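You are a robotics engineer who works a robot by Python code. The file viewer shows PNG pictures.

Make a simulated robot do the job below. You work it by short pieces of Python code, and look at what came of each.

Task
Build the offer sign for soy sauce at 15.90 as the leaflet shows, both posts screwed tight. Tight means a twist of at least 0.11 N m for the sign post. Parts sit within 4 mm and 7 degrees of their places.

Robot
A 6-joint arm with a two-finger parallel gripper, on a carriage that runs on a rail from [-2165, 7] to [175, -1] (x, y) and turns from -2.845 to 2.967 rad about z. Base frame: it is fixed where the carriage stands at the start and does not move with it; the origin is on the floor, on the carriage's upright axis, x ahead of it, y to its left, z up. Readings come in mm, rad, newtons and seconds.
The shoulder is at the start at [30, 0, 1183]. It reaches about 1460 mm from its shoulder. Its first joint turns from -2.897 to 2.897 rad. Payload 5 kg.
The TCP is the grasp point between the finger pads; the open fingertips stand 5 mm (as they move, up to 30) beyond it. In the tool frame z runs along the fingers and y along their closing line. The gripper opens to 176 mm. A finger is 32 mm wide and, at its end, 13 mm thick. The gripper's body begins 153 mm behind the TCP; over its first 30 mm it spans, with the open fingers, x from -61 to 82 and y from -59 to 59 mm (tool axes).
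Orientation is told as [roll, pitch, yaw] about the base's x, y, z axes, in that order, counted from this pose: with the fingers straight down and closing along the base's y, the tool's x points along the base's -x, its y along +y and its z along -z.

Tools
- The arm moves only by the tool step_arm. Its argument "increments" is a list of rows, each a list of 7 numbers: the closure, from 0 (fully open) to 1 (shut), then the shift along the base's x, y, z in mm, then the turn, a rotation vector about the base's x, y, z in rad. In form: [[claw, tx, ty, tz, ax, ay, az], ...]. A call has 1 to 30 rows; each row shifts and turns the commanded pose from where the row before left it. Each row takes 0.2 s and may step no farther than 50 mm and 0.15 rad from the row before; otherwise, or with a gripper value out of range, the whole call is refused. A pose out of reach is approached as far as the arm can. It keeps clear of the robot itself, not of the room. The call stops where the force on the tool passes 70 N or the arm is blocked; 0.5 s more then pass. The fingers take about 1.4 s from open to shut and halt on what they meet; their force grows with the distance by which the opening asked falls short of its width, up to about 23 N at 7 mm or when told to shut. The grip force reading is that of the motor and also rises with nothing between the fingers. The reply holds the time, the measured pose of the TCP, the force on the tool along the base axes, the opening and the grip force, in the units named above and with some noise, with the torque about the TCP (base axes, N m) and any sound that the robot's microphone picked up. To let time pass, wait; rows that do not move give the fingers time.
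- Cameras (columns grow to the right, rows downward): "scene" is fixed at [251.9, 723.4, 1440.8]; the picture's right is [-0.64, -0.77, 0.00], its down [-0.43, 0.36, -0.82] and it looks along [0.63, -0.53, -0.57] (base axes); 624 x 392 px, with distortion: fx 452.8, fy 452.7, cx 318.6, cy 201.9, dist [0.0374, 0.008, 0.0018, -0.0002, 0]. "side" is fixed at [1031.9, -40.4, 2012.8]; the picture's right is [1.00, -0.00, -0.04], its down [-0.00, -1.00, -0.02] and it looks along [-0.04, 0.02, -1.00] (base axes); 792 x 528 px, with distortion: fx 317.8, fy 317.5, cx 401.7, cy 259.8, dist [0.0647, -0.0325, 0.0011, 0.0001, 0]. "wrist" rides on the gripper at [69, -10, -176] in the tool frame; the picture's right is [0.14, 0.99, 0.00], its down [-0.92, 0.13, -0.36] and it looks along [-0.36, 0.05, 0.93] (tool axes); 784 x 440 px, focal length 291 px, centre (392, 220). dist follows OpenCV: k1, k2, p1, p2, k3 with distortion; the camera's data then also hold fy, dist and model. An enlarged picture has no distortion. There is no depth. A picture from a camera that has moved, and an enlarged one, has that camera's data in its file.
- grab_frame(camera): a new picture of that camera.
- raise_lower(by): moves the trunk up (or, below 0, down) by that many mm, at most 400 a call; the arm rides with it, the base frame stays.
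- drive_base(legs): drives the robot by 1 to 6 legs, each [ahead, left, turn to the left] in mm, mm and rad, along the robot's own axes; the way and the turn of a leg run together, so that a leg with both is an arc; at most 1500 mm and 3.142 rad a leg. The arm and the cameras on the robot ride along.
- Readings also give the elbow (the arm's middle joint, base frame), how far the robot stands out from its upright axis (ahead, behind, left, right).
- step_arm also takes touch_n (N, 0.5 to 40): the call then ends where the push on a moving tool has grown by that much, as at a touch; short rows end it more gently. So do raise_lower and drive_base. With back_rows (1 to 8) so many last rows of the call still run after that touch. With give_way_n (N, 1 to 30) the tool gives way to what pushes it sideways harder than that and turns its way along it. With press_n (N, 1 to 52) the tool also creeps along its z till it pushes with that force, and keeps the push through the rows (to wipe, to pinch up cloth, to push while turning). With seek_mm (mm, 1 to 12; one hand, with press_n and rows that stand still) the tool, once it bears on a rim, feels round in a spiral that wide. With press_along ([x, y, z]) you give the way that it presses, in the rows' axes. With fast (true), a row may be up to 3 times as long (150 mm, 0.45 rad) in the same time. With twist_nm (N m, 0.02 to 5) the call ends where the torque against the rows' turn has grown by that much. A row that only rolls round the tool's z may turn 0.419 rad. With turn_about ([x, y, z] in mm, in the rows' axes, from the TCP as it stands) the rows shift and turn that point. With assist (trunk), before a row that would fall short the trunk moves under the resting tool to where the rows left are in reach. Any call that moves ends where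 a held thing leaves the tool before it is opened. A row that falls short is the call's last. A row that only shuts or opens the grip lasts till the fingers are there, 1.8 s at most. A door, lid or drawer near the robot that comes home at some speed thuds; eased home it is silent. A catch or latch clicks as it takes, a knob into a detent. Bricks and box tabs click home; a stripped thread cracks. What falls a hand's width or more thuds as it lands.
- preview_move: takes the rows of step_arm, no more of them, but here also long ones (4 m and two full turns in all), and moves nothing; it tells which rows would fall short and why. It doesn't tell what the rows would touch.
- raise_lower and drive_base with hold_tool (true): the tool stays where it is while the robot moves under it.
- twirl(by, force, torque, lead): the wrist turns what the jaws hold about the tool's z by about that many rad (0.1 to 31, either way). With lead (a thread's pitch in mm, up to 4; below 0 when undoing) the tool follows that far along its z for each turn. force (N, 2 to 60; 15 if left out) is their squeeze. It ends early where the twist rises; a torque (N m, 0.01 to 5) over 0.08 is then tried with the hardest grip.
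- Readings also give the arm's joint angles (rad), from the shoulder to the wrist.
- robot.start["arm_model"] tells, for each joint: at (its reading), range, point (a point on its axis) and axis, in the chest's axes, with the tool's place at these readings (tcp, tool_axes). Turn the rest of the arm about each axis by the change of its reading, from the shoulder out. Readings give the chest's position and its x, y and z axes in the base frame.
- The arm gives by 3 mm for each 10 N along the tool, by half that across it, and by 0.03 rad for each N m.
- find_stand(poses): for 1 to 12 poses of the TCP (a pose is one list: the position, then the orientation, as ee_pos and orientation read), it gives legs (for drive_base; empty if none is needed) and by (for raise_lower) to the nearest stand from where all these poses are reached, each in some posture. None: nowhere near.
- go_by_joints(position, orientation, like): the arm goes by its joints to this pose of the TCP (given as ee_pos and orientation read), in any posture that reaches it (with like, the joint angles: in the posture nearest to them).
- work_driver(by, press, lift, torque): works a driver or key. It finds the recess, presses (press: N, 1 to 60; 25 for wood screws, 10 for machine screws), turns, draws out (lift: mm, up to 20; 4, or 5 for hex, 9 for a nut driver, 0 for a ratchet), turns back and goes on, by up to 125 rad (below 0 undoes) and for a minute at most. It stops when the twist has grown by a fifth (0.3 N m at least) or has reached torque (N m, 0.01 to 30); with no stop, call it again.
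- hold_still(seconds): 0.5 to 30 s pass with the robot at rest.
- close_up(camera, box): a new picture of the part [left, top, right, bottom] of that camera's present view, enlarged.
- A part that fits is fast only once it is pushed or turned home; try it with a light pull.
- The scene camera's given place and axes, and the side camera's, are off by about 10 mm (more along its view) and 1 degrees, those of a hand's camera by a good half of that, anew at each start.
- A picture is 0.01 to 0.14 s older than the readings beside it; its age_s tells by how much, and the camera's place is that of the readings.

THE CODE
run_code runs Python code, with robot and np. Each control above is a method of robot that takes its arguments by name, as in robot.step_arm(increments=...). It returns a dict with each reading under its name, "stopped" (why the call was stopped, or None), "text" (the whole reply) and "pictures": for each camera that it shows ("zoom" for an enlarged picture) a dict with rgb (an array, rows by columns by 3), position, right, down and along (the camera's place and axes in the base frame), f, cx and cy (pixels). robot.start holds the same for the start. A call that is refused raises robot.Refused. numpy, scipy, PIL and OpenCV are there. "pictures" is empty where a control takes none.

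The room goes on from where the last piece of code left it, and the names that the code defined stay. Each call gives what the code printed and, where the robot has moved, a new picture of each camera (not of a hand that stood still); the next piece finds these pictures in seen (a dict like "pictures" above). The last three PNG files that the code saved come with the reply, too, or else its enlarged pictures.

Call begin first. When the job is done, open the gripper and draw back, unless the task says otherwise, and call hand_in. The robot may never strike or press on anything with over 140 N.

Request:
begin()

```text
The code runs in /workdir/runs/start0.
time_s: 0.0
ee_pos: [672.6, 69.5, 1106.4]
orientation: [0.001, 0.0, 0.0]
contact_force: [0.2, -0.5, 0.5]
torque: [-0.01, -0.01, 0.03]
gripper_width: 176.1
grip_force: 0.0
joint angles: [-0.108, 0.408, 0.0, 2.007, 0.0, 0.728, 0.108]
elbow: [325.7, 31.0, 1762.2]
trunk travel left (down, up): [-150.0, 200.0]
robot x, y, heading: [1.2, -1.5, -0.001]
stands out: [733.0, 2395.0, 352.0, 247.0]
chest position: [0.3, -0.9, 1183.2]
chest axes: [[1.0, 0.0, 0.0], [0.0, 1.0, 0.0], [0.0, 0.0, 1.0]]
at 0 s; pictures: scene, wrist, side
```

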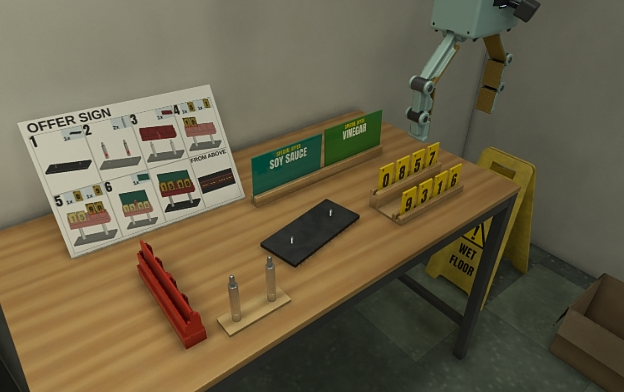

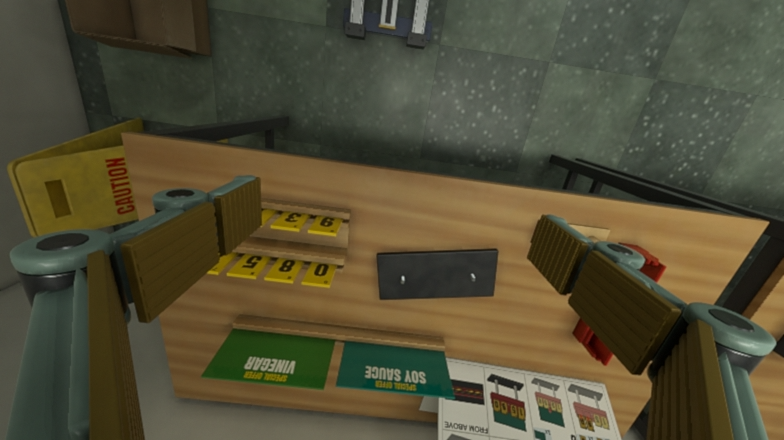

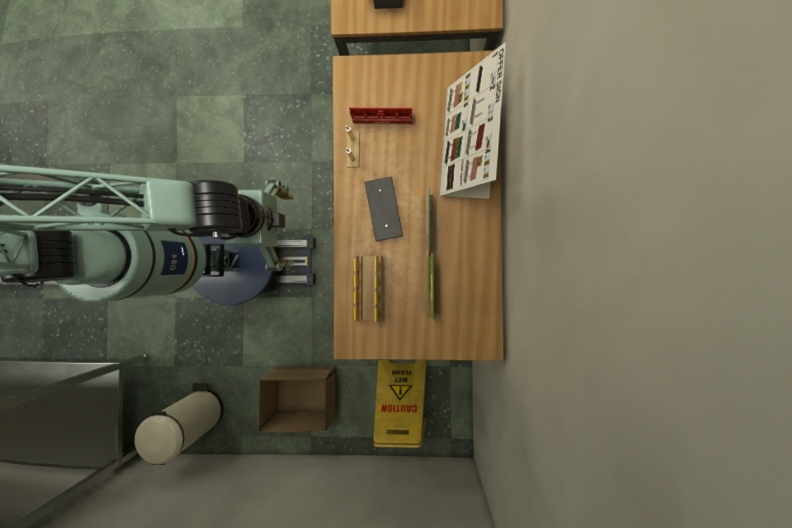

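```python
print(robot.start.keys())
print(robot.start['arm_model'])
for k,v in robot.start['pictures'].items():
    print(k,{a:b for a,b in v.items() if a!='rgb'})
r=robot.close_up(camera='scene',box=[10,80,250,265])
r=robot.close_up(camera='scene',box=[20,105,130,185])
r=robot.close_up(camera='scene',box=[120,90,230,170])
```

```text
dict_keys(['stopped', 'text', 'time_s', 'ee_pos', 'orientation', 'contact_force', 'torque', 'gripper_width', 'grip_force', 'joint angles', 'elbow', 'trunk travel left (down, up)', 'robot x, y, heading', 'stands out', 'chest position', 'chest axes', 'pictures', 'arm_model'])
{'at': [-0.10873, 0.40788, 0.0, 2.00643, 0.00035, 0.7271, 0.10821], 'range': [[-2.86234, 2.86234], [-1.46608, 2.05949], [0.0, 0.0], [0.03491, 2.56563], [-2.86234, 2.86234], [-2.00713, 2.00713], [-3.00197, 3.00197]], 'point': [[30.0, 0.0, -178.0], [30.0, 0.0, 0.0], [106.9, 8.4, 178.9], [327.3, 32.4, 578.4], [460.2, 46.9, 495.9], [671.6, 70.0, 256.9], [671.6, 70.0, 186.9]], 'axis': [[0.0, 0.0, -1.0], [-0.1084, 0.9941, 0.0], [0.0, 0.0, 0.0], [-0.1084, 0.9941, 0.0], [0.6609, 0.0721, -0.747], [-0.1082, 0.9941, 0.0002], [0.0001, 0.0002, -1.0]], 'slides': [False, False, False, False, False, False, False], 'tcp': [671.6, 70.1, -76.1], 'tool_axes': [[-1.0, -0.0002, -0.0001], [-0.0002, 1.0, 0.0002], [0.0001, 0.0002, -1.0]]}
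scene {'position': array([ 251.9,  723.4, 1440.8]), 'right': array([-0.6406, -0.7679,  0.    ]), 'down': array([-0.4349,  0.3628, -0.8242]), 'along': array([ 0.6328, -0.528 , -0.5664]), 'f': 452.8, 'cx': 318.6, 'cy': 201.9, 'fy': 452.7, 'dist': array([ 0.0374,  0.008 ,  0.0018, -0.0002,  0.    ]), 'model': 'radial', 'age_s': 0.02}
wrist {'position': array([ 601.8,   60.6, 1283. ]), 'right': array([-1.387e-01,  9.904e-01, -6.000e-04]), 'down': array([0.9229, 0.1295, 0.3625]), 'along': array([ 0.3591,  0.0497, -0.932 ]), 'f': 290.8, 'cx': 392.0, 'cy': 220.0, 'age_s': 0.024}
side {'position': array([1031.9,  -40.4, 2012.8]), 'right': array([ 0.9993, -0.0031, -0.0383]), 'down': array([-0.0038, -0.9998, -0.0173]), 'along': array([-0.0382,  0.0174, -0.9991]), 'f': 317.8, 'cx': 401.7, 'cy': 259.8, 'fy': 317.5, 'dist': array([ 0.0647, -0.0325,  0.0011,  0.0001,  0.    ]), 'model': 'radial', 'age_s': 0.036}
at 0 s; pictures: 002_zoom.png, 003_zoom.png, 004_zoom.png
```

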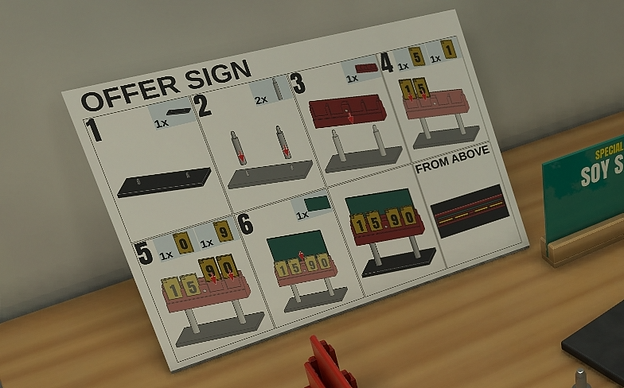

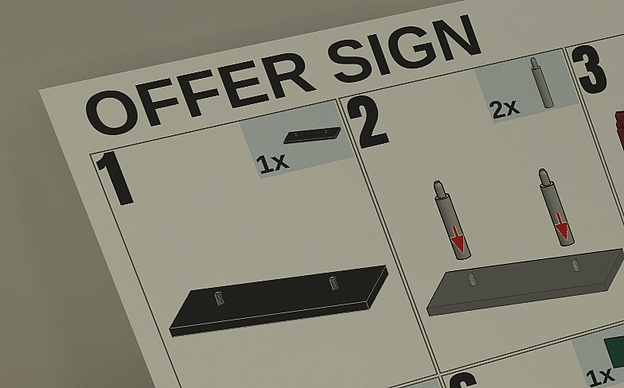

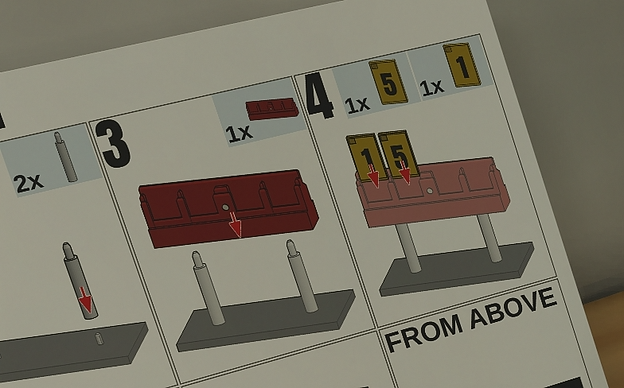

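```python
r=robot.close_up(camera='scene',box=[45,180,155,255])
r=robot.close_up(camera='scene',box=[140,145,250,220])
r=robot.close_up(camera='scene',box=[120,230,310,355])
```

```text
at 0 s; pictures: 005_zoom.png, 006_zoom.png, 007_zoom.png
```

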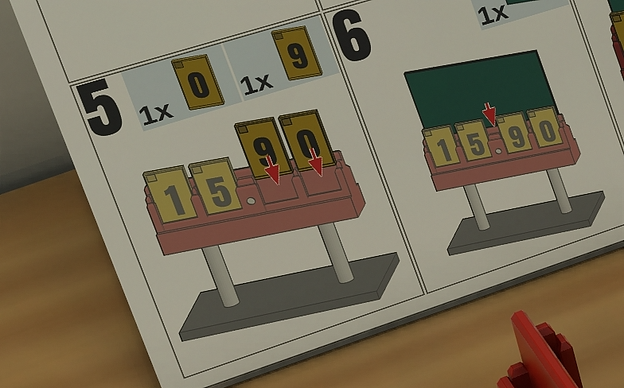

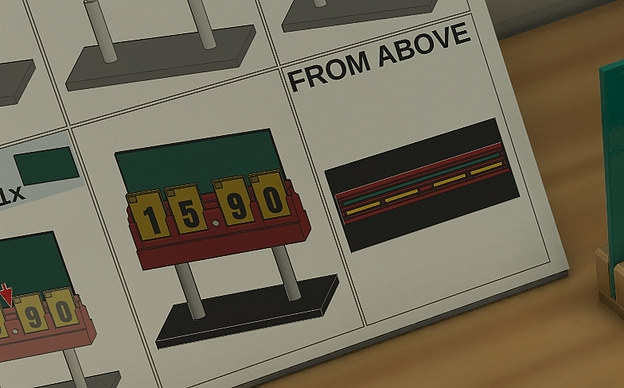

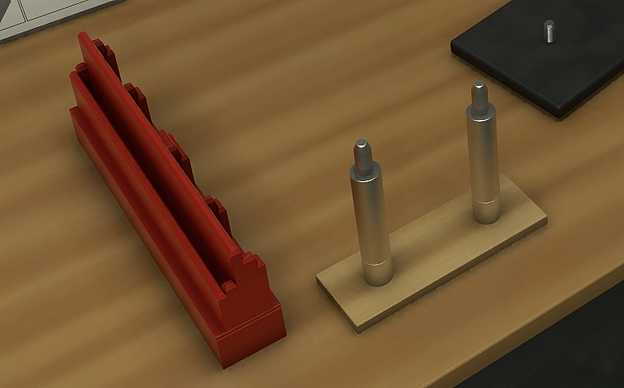

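```python
r=robot.close_up(camera='scene',box=[355,135,475,230])
r=robot.close_up(camera='scene',box=[240,100,400,210])
r=robot.close_up(camera='side',box=[330,90,460,190])
```

```text
at 0 s; pictures: 008_zoom.png, 009_zoom.png, 010_zoom.png
```

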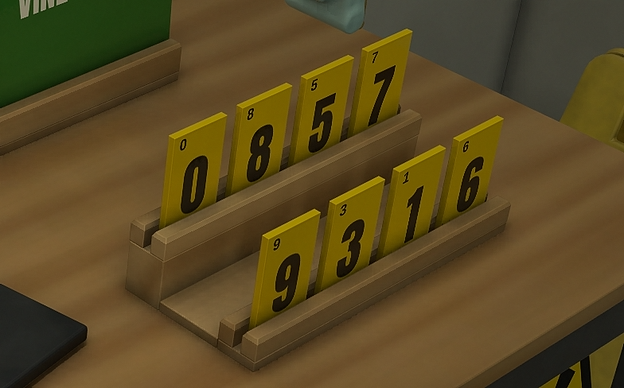

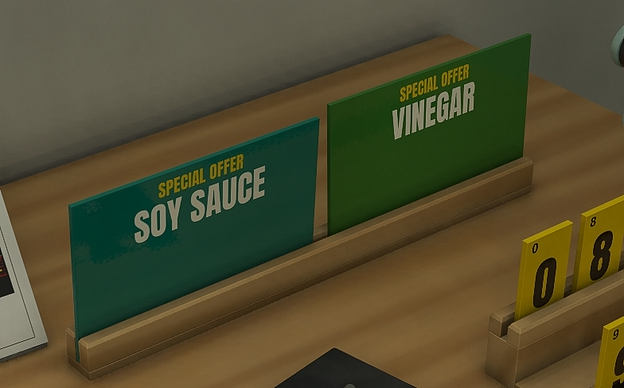

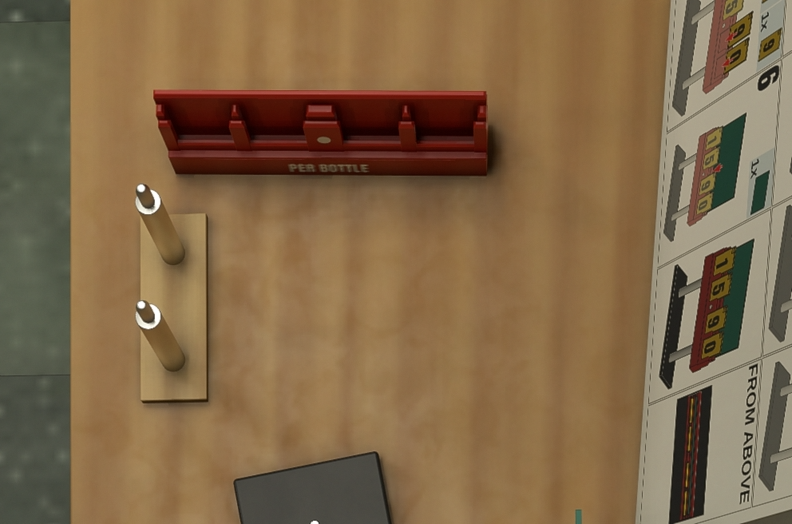

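```python
import cv2, json
from PIL import Image
from scipy.spatial.transform import Rotation as Rot
np.set_printoptions(precision=2,suppress=True,linewidth=150)
def ray(p,u,v):
    fx=p['f'];fy=p.get('fy',fx)
    if 'dist' in p and p['dist'] is not None:
        K=np.array([[fx,0,p['cx']],[0,fy,p['cy']],[0,0,1.]])
        x,y=cv2.undistortPoints(np.array([[[u,v]]],float),K,np.array(p['dist'],float))[0,0]
    else:
        x=(u-p['cx'])/fx;y=(v-p['cy'])/fy
    d=np.array(p['right'])*x+np.array(p['down'])*y+np.array(p['along'])
    return np.array(p['position'],float),d/np.linalg.norm(d)
def onz(p,u,v,z):
    o,d=ray(p,u,v);return o+d*(z-o[2])/d[2]
def tri(obs):
    A=np.zeros((3,3));b=np.zeros(3);L=[]
    for p,u,v in obs:
        o,d=ray(p,u,v);M=np.eye(3)-np.outer(d,d);A+=M;b+=M@o;L.append((o,M))
    x=np.linalg.solve(A,b)
    return x,np.array([np.linalg.norm(M@(x-o)) for o,M in L])
def proj(p,X):
    d=np.array(X,float)-p['position']
    x,y,z=d@p['right'],d@p['down'],d@p['along']
    x=x/z;y=y/z
    if 'dist' in p and p['dist'] is not None:
        k1,k2,p1,p2,k3=p['dist'];r2=x*x+y*y
        s=1+k1*r2+k2*r2*r2+k3*r2**3
        x,y=x*s+2*p1*x*y+p2*(r2+2*x*x),y*s+p1*(r2+2*y*y)+2*p2*x*y
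    return np.array([p['f']*x+p['cx'],p.get('fy',p['f'])*y+p['cy']])
S=robot.start['pictures']
for nm,a,b,c in [('studL',(292,238),(380,190),(473,276)),('studR',(331,210),(386,226),(403,279))]:
    print(nm,tri([(S['scene'],*a),(S['side'],*b),(S['wrist'],*c)]))
print('table corner',tri([(S['scene'],521,185),(S['side'],334,358),(S['wrist'],122,133)]))
print('postA',tri([(S['scene'],232,275),(S['side'],353.4,120.9)]))
r=robot.close_up(camera='side',box=[340,165,460,255])
r=robot.close_up(camera='side',box=[335,240,465,330])
r=robot.close_up(camera='scene',box=[190,160,250,200])
```

```text
studL (array([898.03, 257.74, 788.53]), array([ 7.04,  6.94, 10.62]))
studR (array([922.48, 119.43, 789.58]), array([ 7.04,  7.8 , 10.71]))
table corner (array([ 714.37, -403.08,  755.28]), array([3.72, 1.93, 5.17]))
postA (array([811.46, 469.68, 878.15]), array([9.85, 9.85]))
at 0 s; pictures: 011_zoom.png, 012_zoom.png, 013_zoom.png
```

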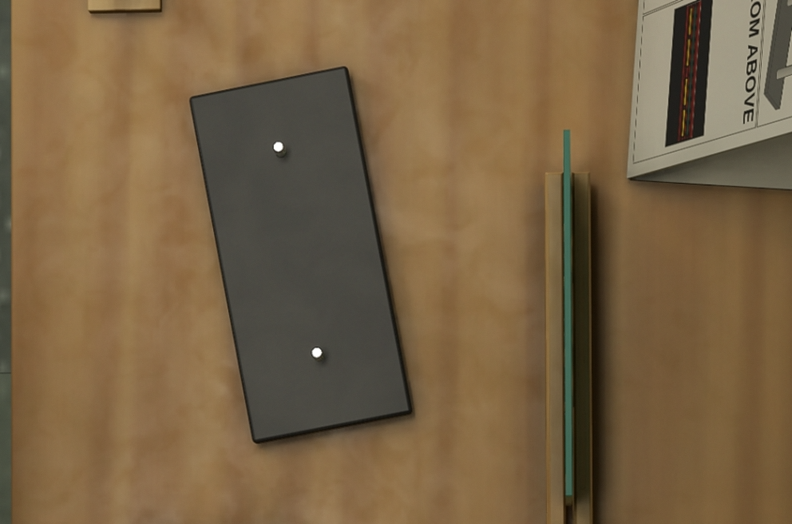

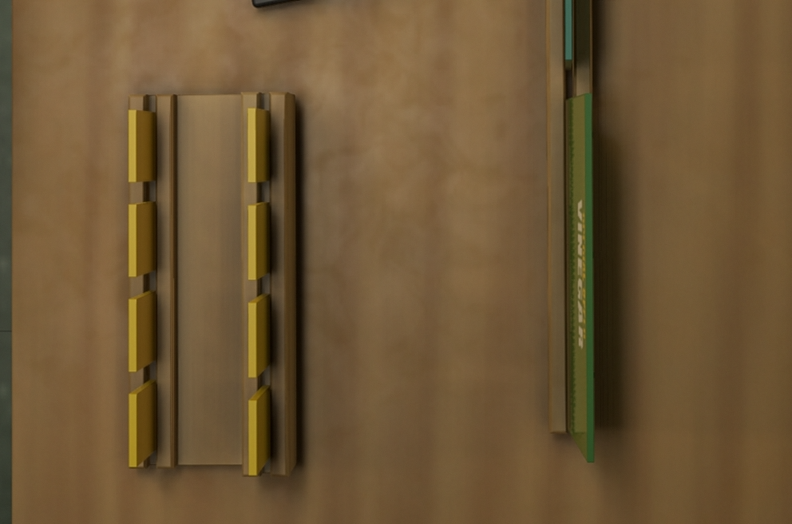

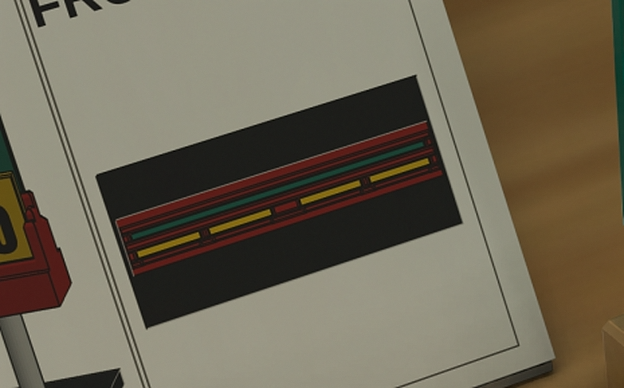

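```python
R0=np.diag([-1.,1,-1])
def Rof(o): return Rot.from_euler('xyz',o).as_matrix()@R0
st={'r':robot.start,'claw':0.0}
def upd(r):
    st['r']=r;return r
def pos(): return np.array(st['r']['ee_pos'],float)
def ori(): return np.array(st['r']['orientation'],float)
def brief(r=None):
    r=r or st['r']
    print('t',r['time_s'],'pos',r['ee_pos'],'ori',r['orientation'],'F',r['contact_force'],'T',r['torque'],'w',r['gripper_width'],'gf',r['grip_force'],'stop',r['stopped'])
def step(rows,**kw):
    r=robot.step_arm(increments=[[float(x) for x in row] for row in rows],**kw);st['claw']=float(rows[-1][0]);return upd(r)
def rows_to(p=None,o=None,claw=None,ds=35,da=0.12):
    claw=st['claw'] if claw is None else claw
    d=np.zeros(3) if p is None else np.array(p,float)-pos()
    rv=np.zeros(3) if o is None else Rot.from_matrix(Rof(o)@Rof(ori()).T).as_rotvec()
    n=int(max(1,np.ceil(np.linalg.norm(d)/ds),np.ceil(np.linalg.norm(rv)/da)))
    return [[claw,*(d/n),*(rv/n)]]*n
def move(p=None,o=None,claw=None,ds=35,da=0.12,**kw):
    rows=rows_to(p,o,claw,ds,da)
    while rows:
        r=step(rows[:30],**kw);rows=rows[30:]
        if r['stopped']: print('STOPPED',r['stopped']);break
    return r
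def cw(w): return 1-w/176.
views={}
def snap(name,cam='wrist'):
    r=robot.grab_frame(camera=cam)
    p=dict(r['pictures'][cam]);p['ee']=pos();p['o']=ori()
    if 'ee_pos' in r: p['ee']=np.array(r['ee_pos']);p['o']=np.array(r['orientation'])
    views[name]=p;return p
r=move([850,190,1000],[0,0,0]);print(r['text'])
r=robot.grab_frame(camera='wrist');print(r['text'],r.keys())
p=snap('v1')
```

```text
time_s: 1.9
ee_pos: [848.2, 190.5, 999.3]
orientation: [-0.006, 0.011, -0.001]
contact_force: [0.9, 0.0, -0.8]
torque: [0.02, 0.0, 0.03]
gripper_width: 176.1
grip_force: 0.0
joint angles: [-0.229, 0.749, 0.0, 1.593, -0.003, 0.812, 0.232]
elbow: [495.9, 108.2, 1629.3]
joints allow a turn about the tool's z of: [2.793, -3.142]
trunk travel left (down, up): [-150.0, 200.0]
robot x, y, heading: [1.2, -1.5, -0.001]
stands out: [917.0, 2395.0, 352.0, 247.0]
chest position: [0.1, -1.0, 1183.2]
chest axes: [[1.0, -0.0001, 0.0002], [0.0001, 1.0, 0.0001], [-0.0002, -0.0001, 1.0]]
taken dict_keys(['stopped', 'text', 'taken', 'pictures'])
at 2 s; pictures: scene, wrist, side
```

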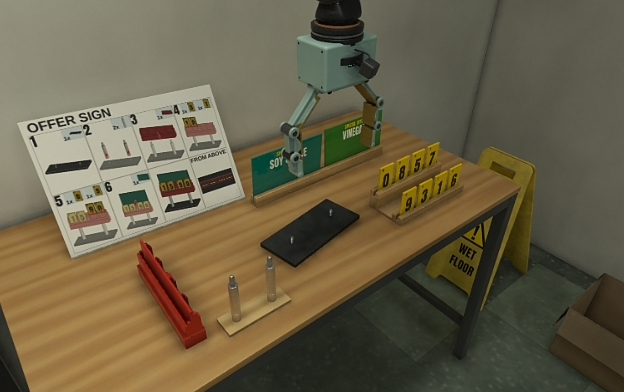

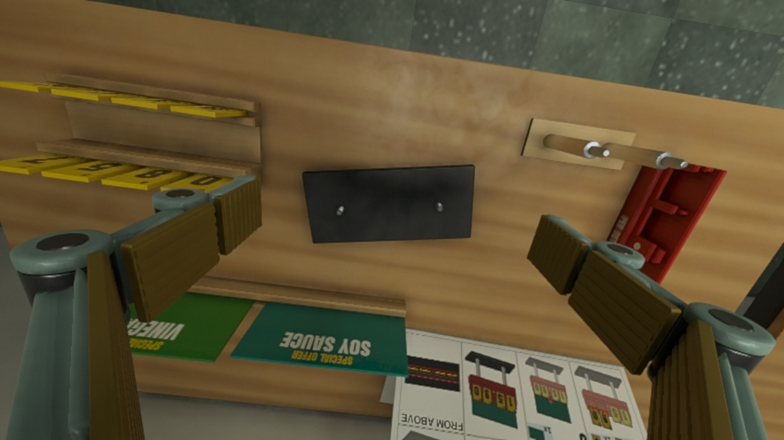

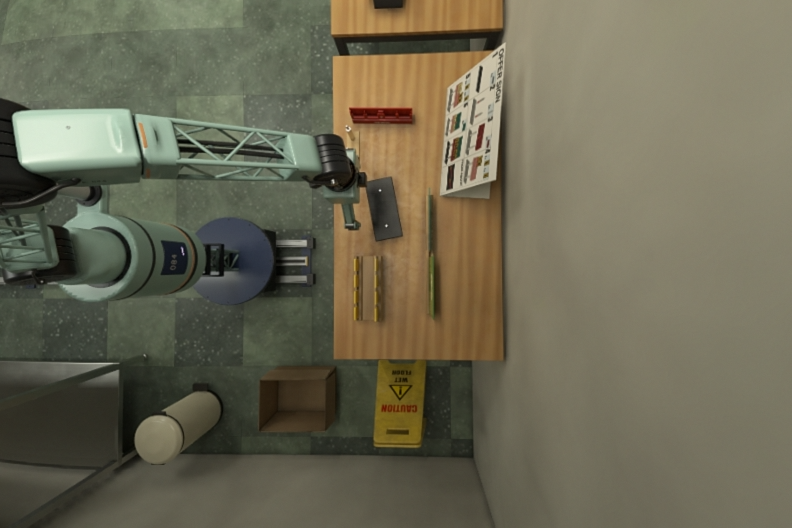

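```python
for i in range(4):
    r=upd(robot.hold_still(seconds=0.5));brief()
    p=robot.grab_frame(camera='wrist')['pictures']['wrist'];print(p['position'],np.array(p['along'])*1000,np.array(p['right'])*1000)
r=robot.close_up(camera='wrist',box=[290,150,490,262]);print({k:v for k,v in r['pictures']['zoom'].items() if k!='rgb'},r['pictures']['zoom']['rgb'].shape)
r=robot.close_up(camera='wrist',box=[510,100,730,224])
r=robot.close_up(camera='wrist',box=[410,190,470,224])
```

```text
t 2.4 pos [846.6, 190.3, 1000.2] ori [0.0, 0.001, 0.001] F [-0.6, 1.1, 0.1] T [0.03, -0.03, -0.02] w 176.1 gf 0.0 stop None
[ 778.1  179.3 1176.6] [ 359.2   50.3 -931.9] [-138.4  990.4    0.1]
t 2.9 pos [846.6, 190.3, 1000.2] ori [0.0, 0.001, 0.001] F [-0.1, -0.2, 0.9] T [0.01, 0.01, 0.03] w 176.1 gf 0.0 stop None
[ 778.   179.2 1176.6] [ 359.4   50.5 -931.8] [-138.4  990.4    0.3]
t 3.4 pos [846.6, 190.3, 1000.1] ori [0.0, 0.001, 0.001] F [0.3, 0.1, 0.5] T [0.01, -0.03, 0.0] w 176.1 gf 0.1 stop None
[ 778.   179.2 1176.5] [ 359.3   50.4 -931.9] [-138.5  990.4    0.3]
t 3.9 pos [846.6, 190.3, 1000.1] ori [0.0, 0.001, 0.001] F [-0.2, 0.1, -0.5] T [-0.01, 0.01, 0.05] w 176.1 gf 0.1 stop None
[ 778.1  179.2 1176.5] [ 359.3   50.4 -931.9] [-138.5  990.4    0.3]
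{'position': array([ 778.1,  179.2, 1176.5]), 'right': array([-0.14,  0.99,  0.  ]), 'down': array([0.92, 0.13, 0.36]), 'along': array([ 0.36,  0.05, -0.93]), 'f': 1140.0, 'cx': 399.8, 'cy': 274.9, 'age_s': 0.035} (440, 784, 3)
at 4 s; pictures: scene, wrist, side, 026_zoom.png, 027_zoom.png, 028_zoom.png
```

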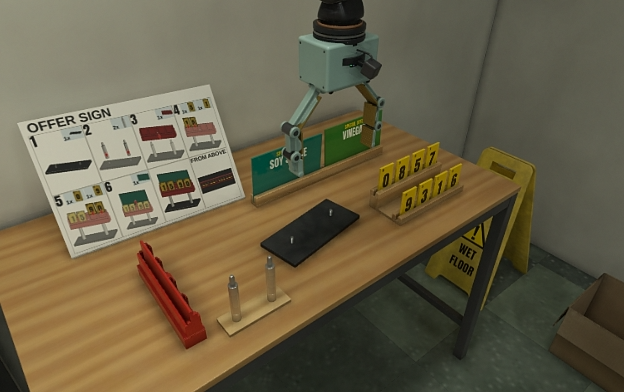

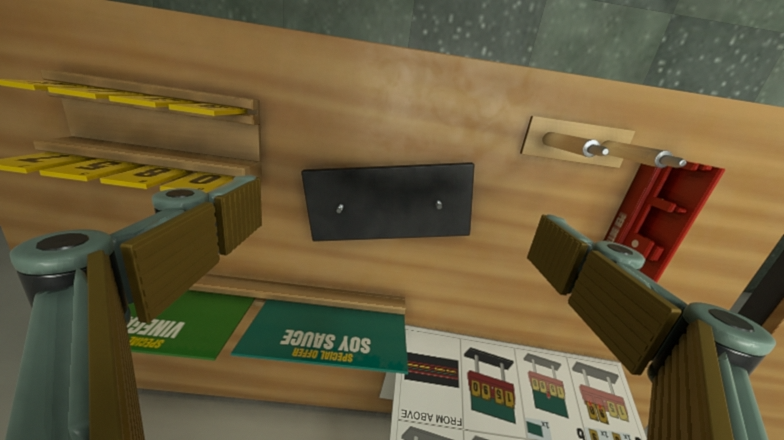

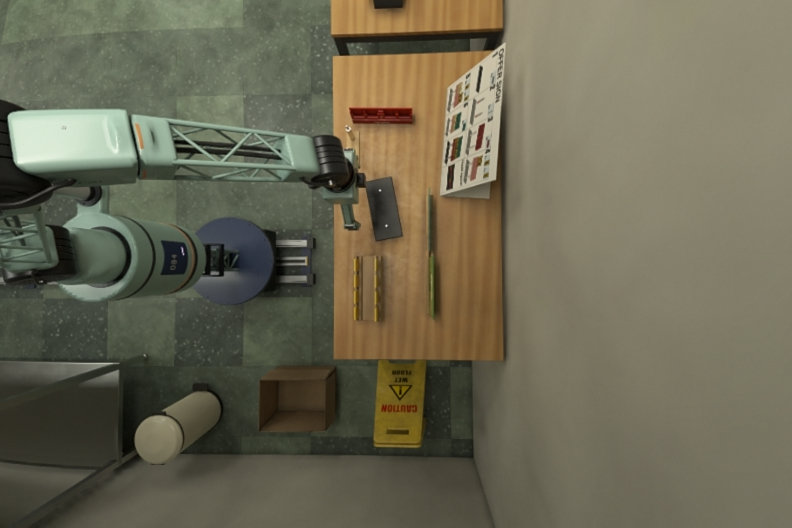

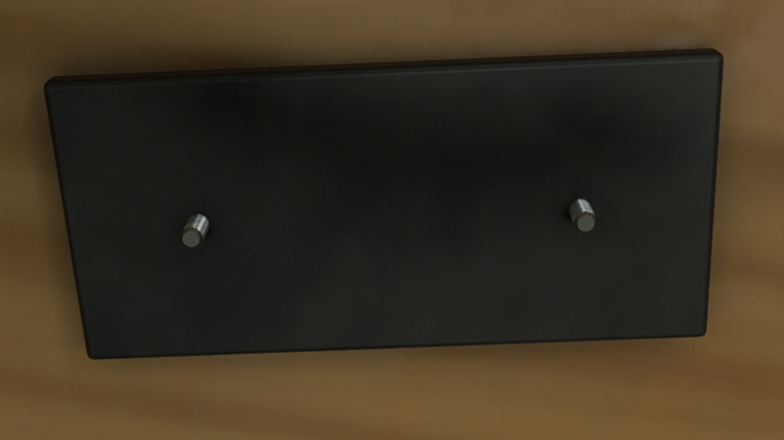

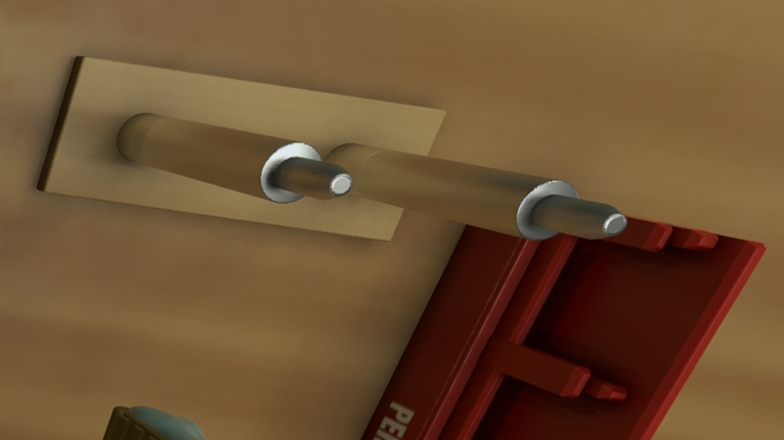

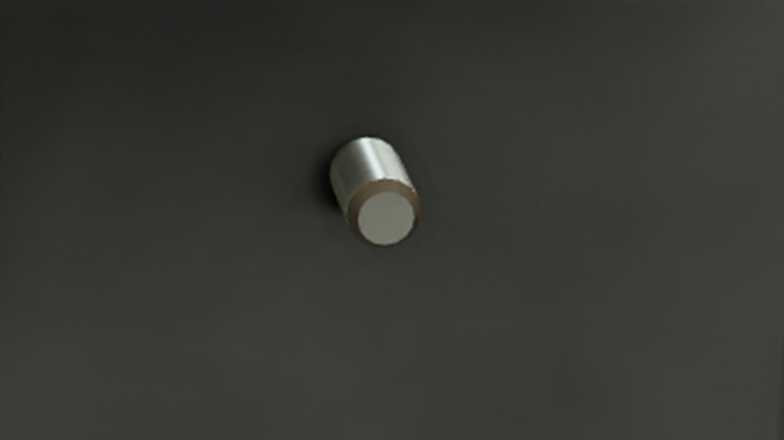

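```python
def settle(t=0.5): return upd(robot.hold_still(seconds=t))
def goto(p,o,claw=None,tol=0.4,n=3,**kw):
    r=move(p,o,claw,**kw)
    if r['stopped']: return r
    settle()
    for i in range(n):
        e=np.array(p)-pos();rv=Rot.from_matrix(Rof(o)@Rof(ori()).T).as_rotvec()
        if np.abs(e).max()<tol and np.abs(rv).max()<0.003: break
        step([[st['claw'],*e,*rv]]);settle()
    return st['r']
def zoom(X,half=33,cam='wrist',p=None):
    p=p or robot.grab_frame(camera=cam)['pictures'][cam]
    u,v=proj(p,X);H,W=p['rgb'].shape[:2]
    hw=half*W/H
    if not(0<u<W and 0<v<H): return None
    u=min(max(u,hw),W-hw);v=min(max(v,half),H-half)
    z=dict(robot.close_up(camera=cam,box=[float(u-hw),float(v-half),float(u+hw),float(v+half)])['pictures']['zoom'])
    z['ee']=pos();z['o']=ori()
    return z
F={'sL':np.array([898,258,788.]),'sR':np.array([922,119,789.]),'pA':np.array([808,470,878.]),'pB':np.array([808,392,878.])}
cal=[]
poses=[([850,190,1000],0),([880,200,920],0),([830,400,960],0),([900,330,960],0),([880,300,960],-1.57),([860,260,960],1.57),([860,420,980],1.57),([880,300,980],-2.6),([780,300,980],-0.7)]
for P,y in poses:
    goto(P,[0,0,y]);brief()
    p=snap('c%d'%len(cal))
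    cal.append({k:zoom(X,36,p=p) for k,X in F.items()})
def crop(z,X,h=110):
    u,v=proj(z,X).astype(int)
    im=np.pad(z['rgb'],((400,400),(400,400),(0,0)))
    return im[v-h+400:v+h+400,u-h+400:u+h+400]
def montage(fn,ims,nc):
    h,w=ims[0].shape[:2];nr=-(-len(ims)//nc)
    M=np.zeros((nr*h,nc*w,3),np.uint8)
    for i,im in enumerate(ims): M[i//nc*h:i//nc*h+h,i%nc*w:i%nc*w+w]=im
    Image.fromarray(M).save(fn)
ims=[crop(c[k],F[k],90) if c[k] else np.zeros((180,180,3),np.uint8) for k in F for c in cal]
montage('m.png',ims,len(cal))
```

```text
t 8.2 pos [850.4, 191.5, 1000.3] ori [0.0, 0.001, 0.001] F [-0.2, -0.3, 1.0] T [-0.03, 0.01, -0.01] w 176.1 gf 0.0 stop None
t 12.8 pos [881.3, 198.7, 919.3] ori [-0.001, 0.008, 0.005] F [0.5, -0.4, 0.7] T [0.01, -0.04, 0.03] w 176.1 gf 0.1 stop None
t 18.2 pos [831.3, 400.0, 959.7] ori [0.002, -0.008, 0.001] F [0.4, 0.4, -0.7] T [0.02, 0.01, 0.0] w 176.1 gf 0.0 stop None
t 22.7 pos [899.8, 330.7, 960.6] ori [-0.008, -0.001, 0.003] F [-0.4, -0.1, 0.9] T [0.01, 0.06, 0.01] w 176.1 gf 0.0 stop None
t 29.4 pos [879.5, 300.1, 960.4] ori [0.005, 0.0, -1.573] F [0.3, 0.5, -0.4] T [0.0, 0.01, -0.01] w 176.1 gf 0.0 stop None
Traceback (most recent call last):
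  File "code7", line 25, in <module>
    goto(P,[0,0,y]);brief()
    ~~~~^^^^^^^^^^^
  File "code7", line 10, in goto
    step([[st['claw'],*e,*rv]]);settle()
    ~~~~^^^^^^^^^^^^^^^^^^^^^^^
  File "code5", line 15, in step
    r=robot.step_arm(increments=[[float(x) for x in row] for row in rows],**kw);st['claw']=float(rows[-1][0]);return upd(r)
Refused: row 1 steps farther than a row can; nothing moved
at 32 s; pictures: scene, wrist, side, 091_zoom.png, 092_zoom.png, 093_zoom.png
```

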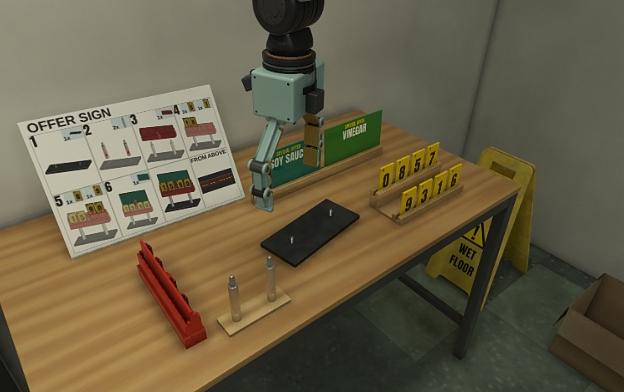

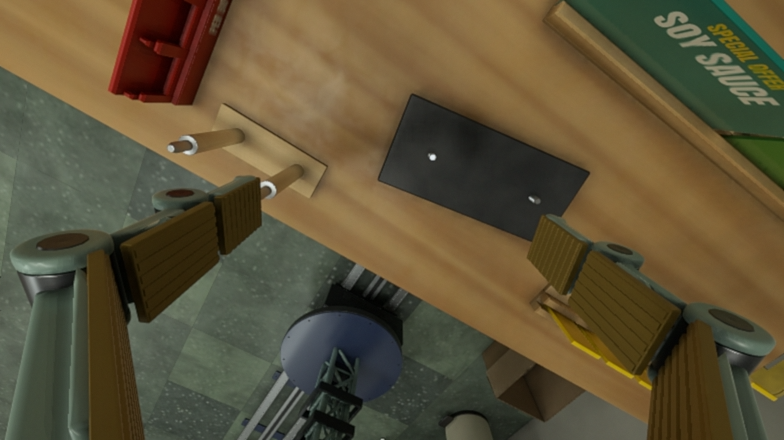

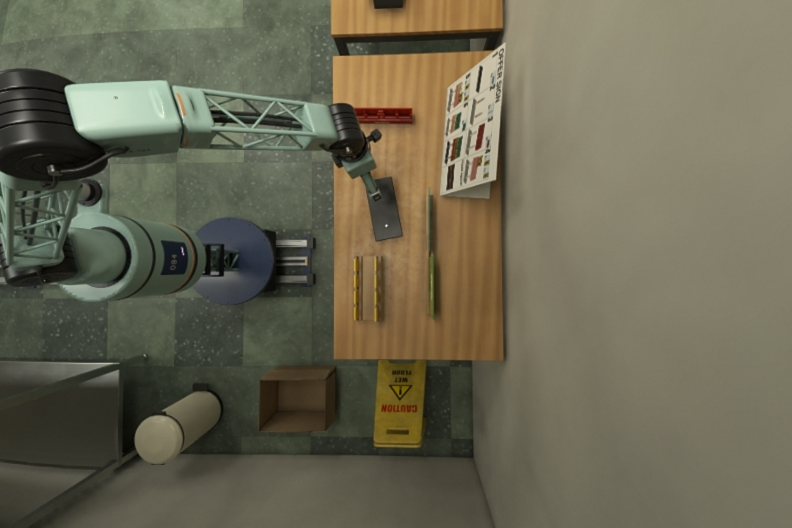

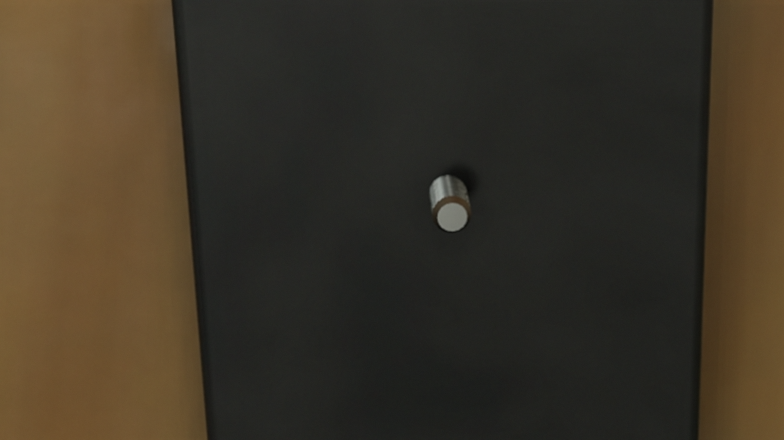

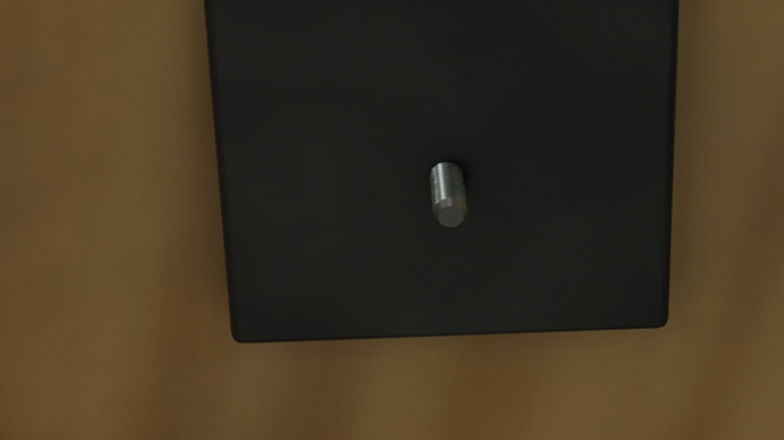

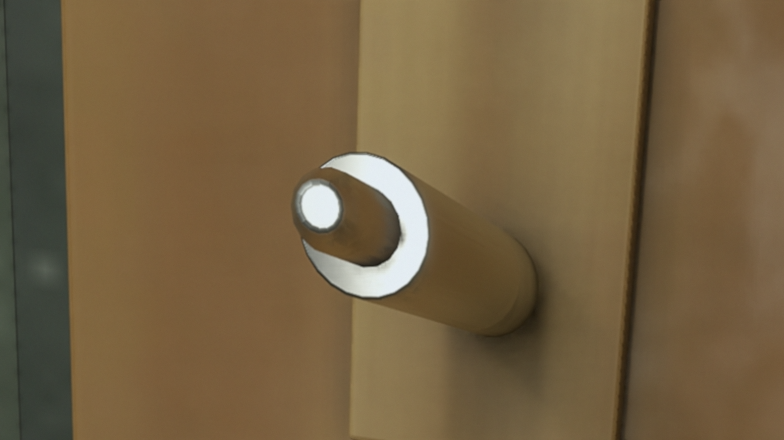

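```python
print(st['r']['text'])
def rows_to(p=None,o=None,claw=None,ds=35,da=0.12):
    claw=st['claw'] if claw is None else claw
    d=np.zeros(3) if p is None else np.array(p,float)-pos()
    o0=ori();do=np.zeros(3) if o is None else np.array(o,float)-o0
    n=int(max(1,np.ceil(np.linalg.norm(d)/ds),np.ceil(np.linalg.norm(do)/da)))
    return [[claw,*(d/n),*Rot.from_matrix(Rof(o0+do*(i+1)/n)@Rof(o0+do*i/n).T).as_rotvec()] for i in range(n)]
def goto(p,o,claw=None,tol=0.5,n=2,verbose=False,**kw):
    r=move(p,o,claw,**kw)
    if r['stopped']: return r
    settle()
    for i in range(n):
        e=np.array(p)-pos();rv=Rot.from_matrix(Rof(o)@Rof(ori()).T).as_rotvec()
        if verbose: print('  err',e,rv*1000)
        if np.abs(e).max()<tol and np.abs(rv).max()<0.003: break
        if np.linalg.norm(e)>15 or np.linalg.norm(rv)>0.08: print('far off',e,rv);break
        step([[st['claw'],*e,*rv]]);settle()
    if verbose: print('  err',np.array(p)-pos(),(np.array(o)-ori())*1000)
    return st['r']
for P,y in [([880,300,980],-2.4),([780,300,980],-0.7),([860,260,960],1.57),([860,420,980],1.57)]:
    goto(P,[0,0,y],verbose=True,n=3);brief()
    p=snap('c%d'%len(cal))
    cal.append({k:zoom(X,36,p=p) for k,X in F.items()})
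def crop(z,X,h=110):
    u,v=proj(z,X).astype(int)
    im=np.pad(z['rgb'],((400,400),(400,400),(0,0)))
    return im[v-h+400:v+h+400,u-h+400:u+h+400]
def montage(fn,ims,nc):
    h,w=ims[0].shape[:2];nr=-(-len(ims)//nc)
    M=np.zeros((nr*h,nc*w,3),np.uint8)
    for i,im in enumerate(ims): M[i//nc*h:i//nc*h+h,i%nc*w:i%nc*w+w]=im
    Image.fromarray(M).save(fn)
ims=[crop(c[k],F[k],150) if c[k] else np.zeros((300,300,3),np.uint8) for c in cal for k in F]
montage('m1.png',ims[:12],4);montage('m2.png',ims[12:24],4);montage('m3.png',ims[24:],4)
```

```text
time_s: 32.4
ee_pos: [873.5, 282.4, 959.6]
orientation: [-0.022, 0.009, -2.715]
contact_force: [0.0, 0.5, -0.8]
mean force: [-0.08, -0.06, 0.52]
torque: [-0.02, -0.03, -0.03]
gripper_width: 176.1
grip_force: 0.1
joint angles: [-0.314, 0.841, 0.0, 1.487, 0.03, 0.81, 3.009]
elbow: [518.3, 158.8, 1580.2]
trunk travel left (down, up): [-150.0, 200.0]
robot x, y, heading: [1.2, -1.5, -0.001]
stands out: [954.0, 2395.0, 393.0, 247.0]
chest position: [0.3, -0.9, 1183.2]
chest axes: [[1.0, 0.0, 0.0], [0.0, 1.0, 0.0], [0.0, 0.0, 1.0]]
  err [-1.4 -0.6 -0.4] [-0.06 -1.41  2.  ]
  err [ 1.1  0.4 -0.9] [-0.06 -1.41  2.  ]
  err [-1.8 -0.5 -0.6] [-0.06 -1.41  2.  ]
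  err [-0.3 -0.3 -0.7] [-6.  2. -7.]
t 37.1 pos [880.3, 300.3, 980.7] ori [0.006, -0.002, -2.393] F [-1.0, -0.7, -0.1] T [0.0, -0.02, 0.03] w 176.1 gf 0.1 stop None
  err [3.  0.6 3. ] [-2.05 -0.88  2.  ]
  err [-0.4 -0.6 -1.1] [-2.05 -0.88  2.  ]
  err [-0.7  0.   0.7] [-2.69 -1.66 -6.  ]
  err [-0.7  0.   0.7] [ 1. -1.  4.]
t 44.1 pos [780.7, 300.0, 979.3] ori [-0.001, 0.001, -0.704] F [0.5, -0.4, 0.2] T [0.01, -0.01, -0.02] w 176.1 gf 0.1 stop None
  err [ 0.4 -0.7 -3.3] [-1.  2. -2.]
  err [-0.4  1.   1.1] [-1.  2. -1.]
  err [1.1 0.5 0.6] [-1.  2. -1.]
  err [-1.4 -0.2 -0.4] [ 2.  1. -1.]
t 51.8 pos [861.4, 260.2, 960.4] ori [-0.002, -0.001, 1.571] F [0.2, 0.2, 0.1] T [0.02, 0.0, -0.01] w 176.1 gf 0.1 stop None
  err [ 3.8 -1.4  1. ] [ 1. -4. -1.]
  err [-1.7 -0.1  0.9] [ 1. -4. -1.]
  err [ 0.2 -0.8 -2. ] [0.01 2.   6.  ]
  err [-1.7  2.  -0.6] [ 1.  0. -2.]
t 57.1 pos [861.7, 418.0, 980.6] ori [-0.001, 0.0, 1.572] F [-0.5, 0.0, -0.2] T [-0.03, 0.0, 0.0] w 176.1 gf 0.0 stop None
at 57 s; pictures: scene, wrist, side, m1.png, m2.png, m3.png
```

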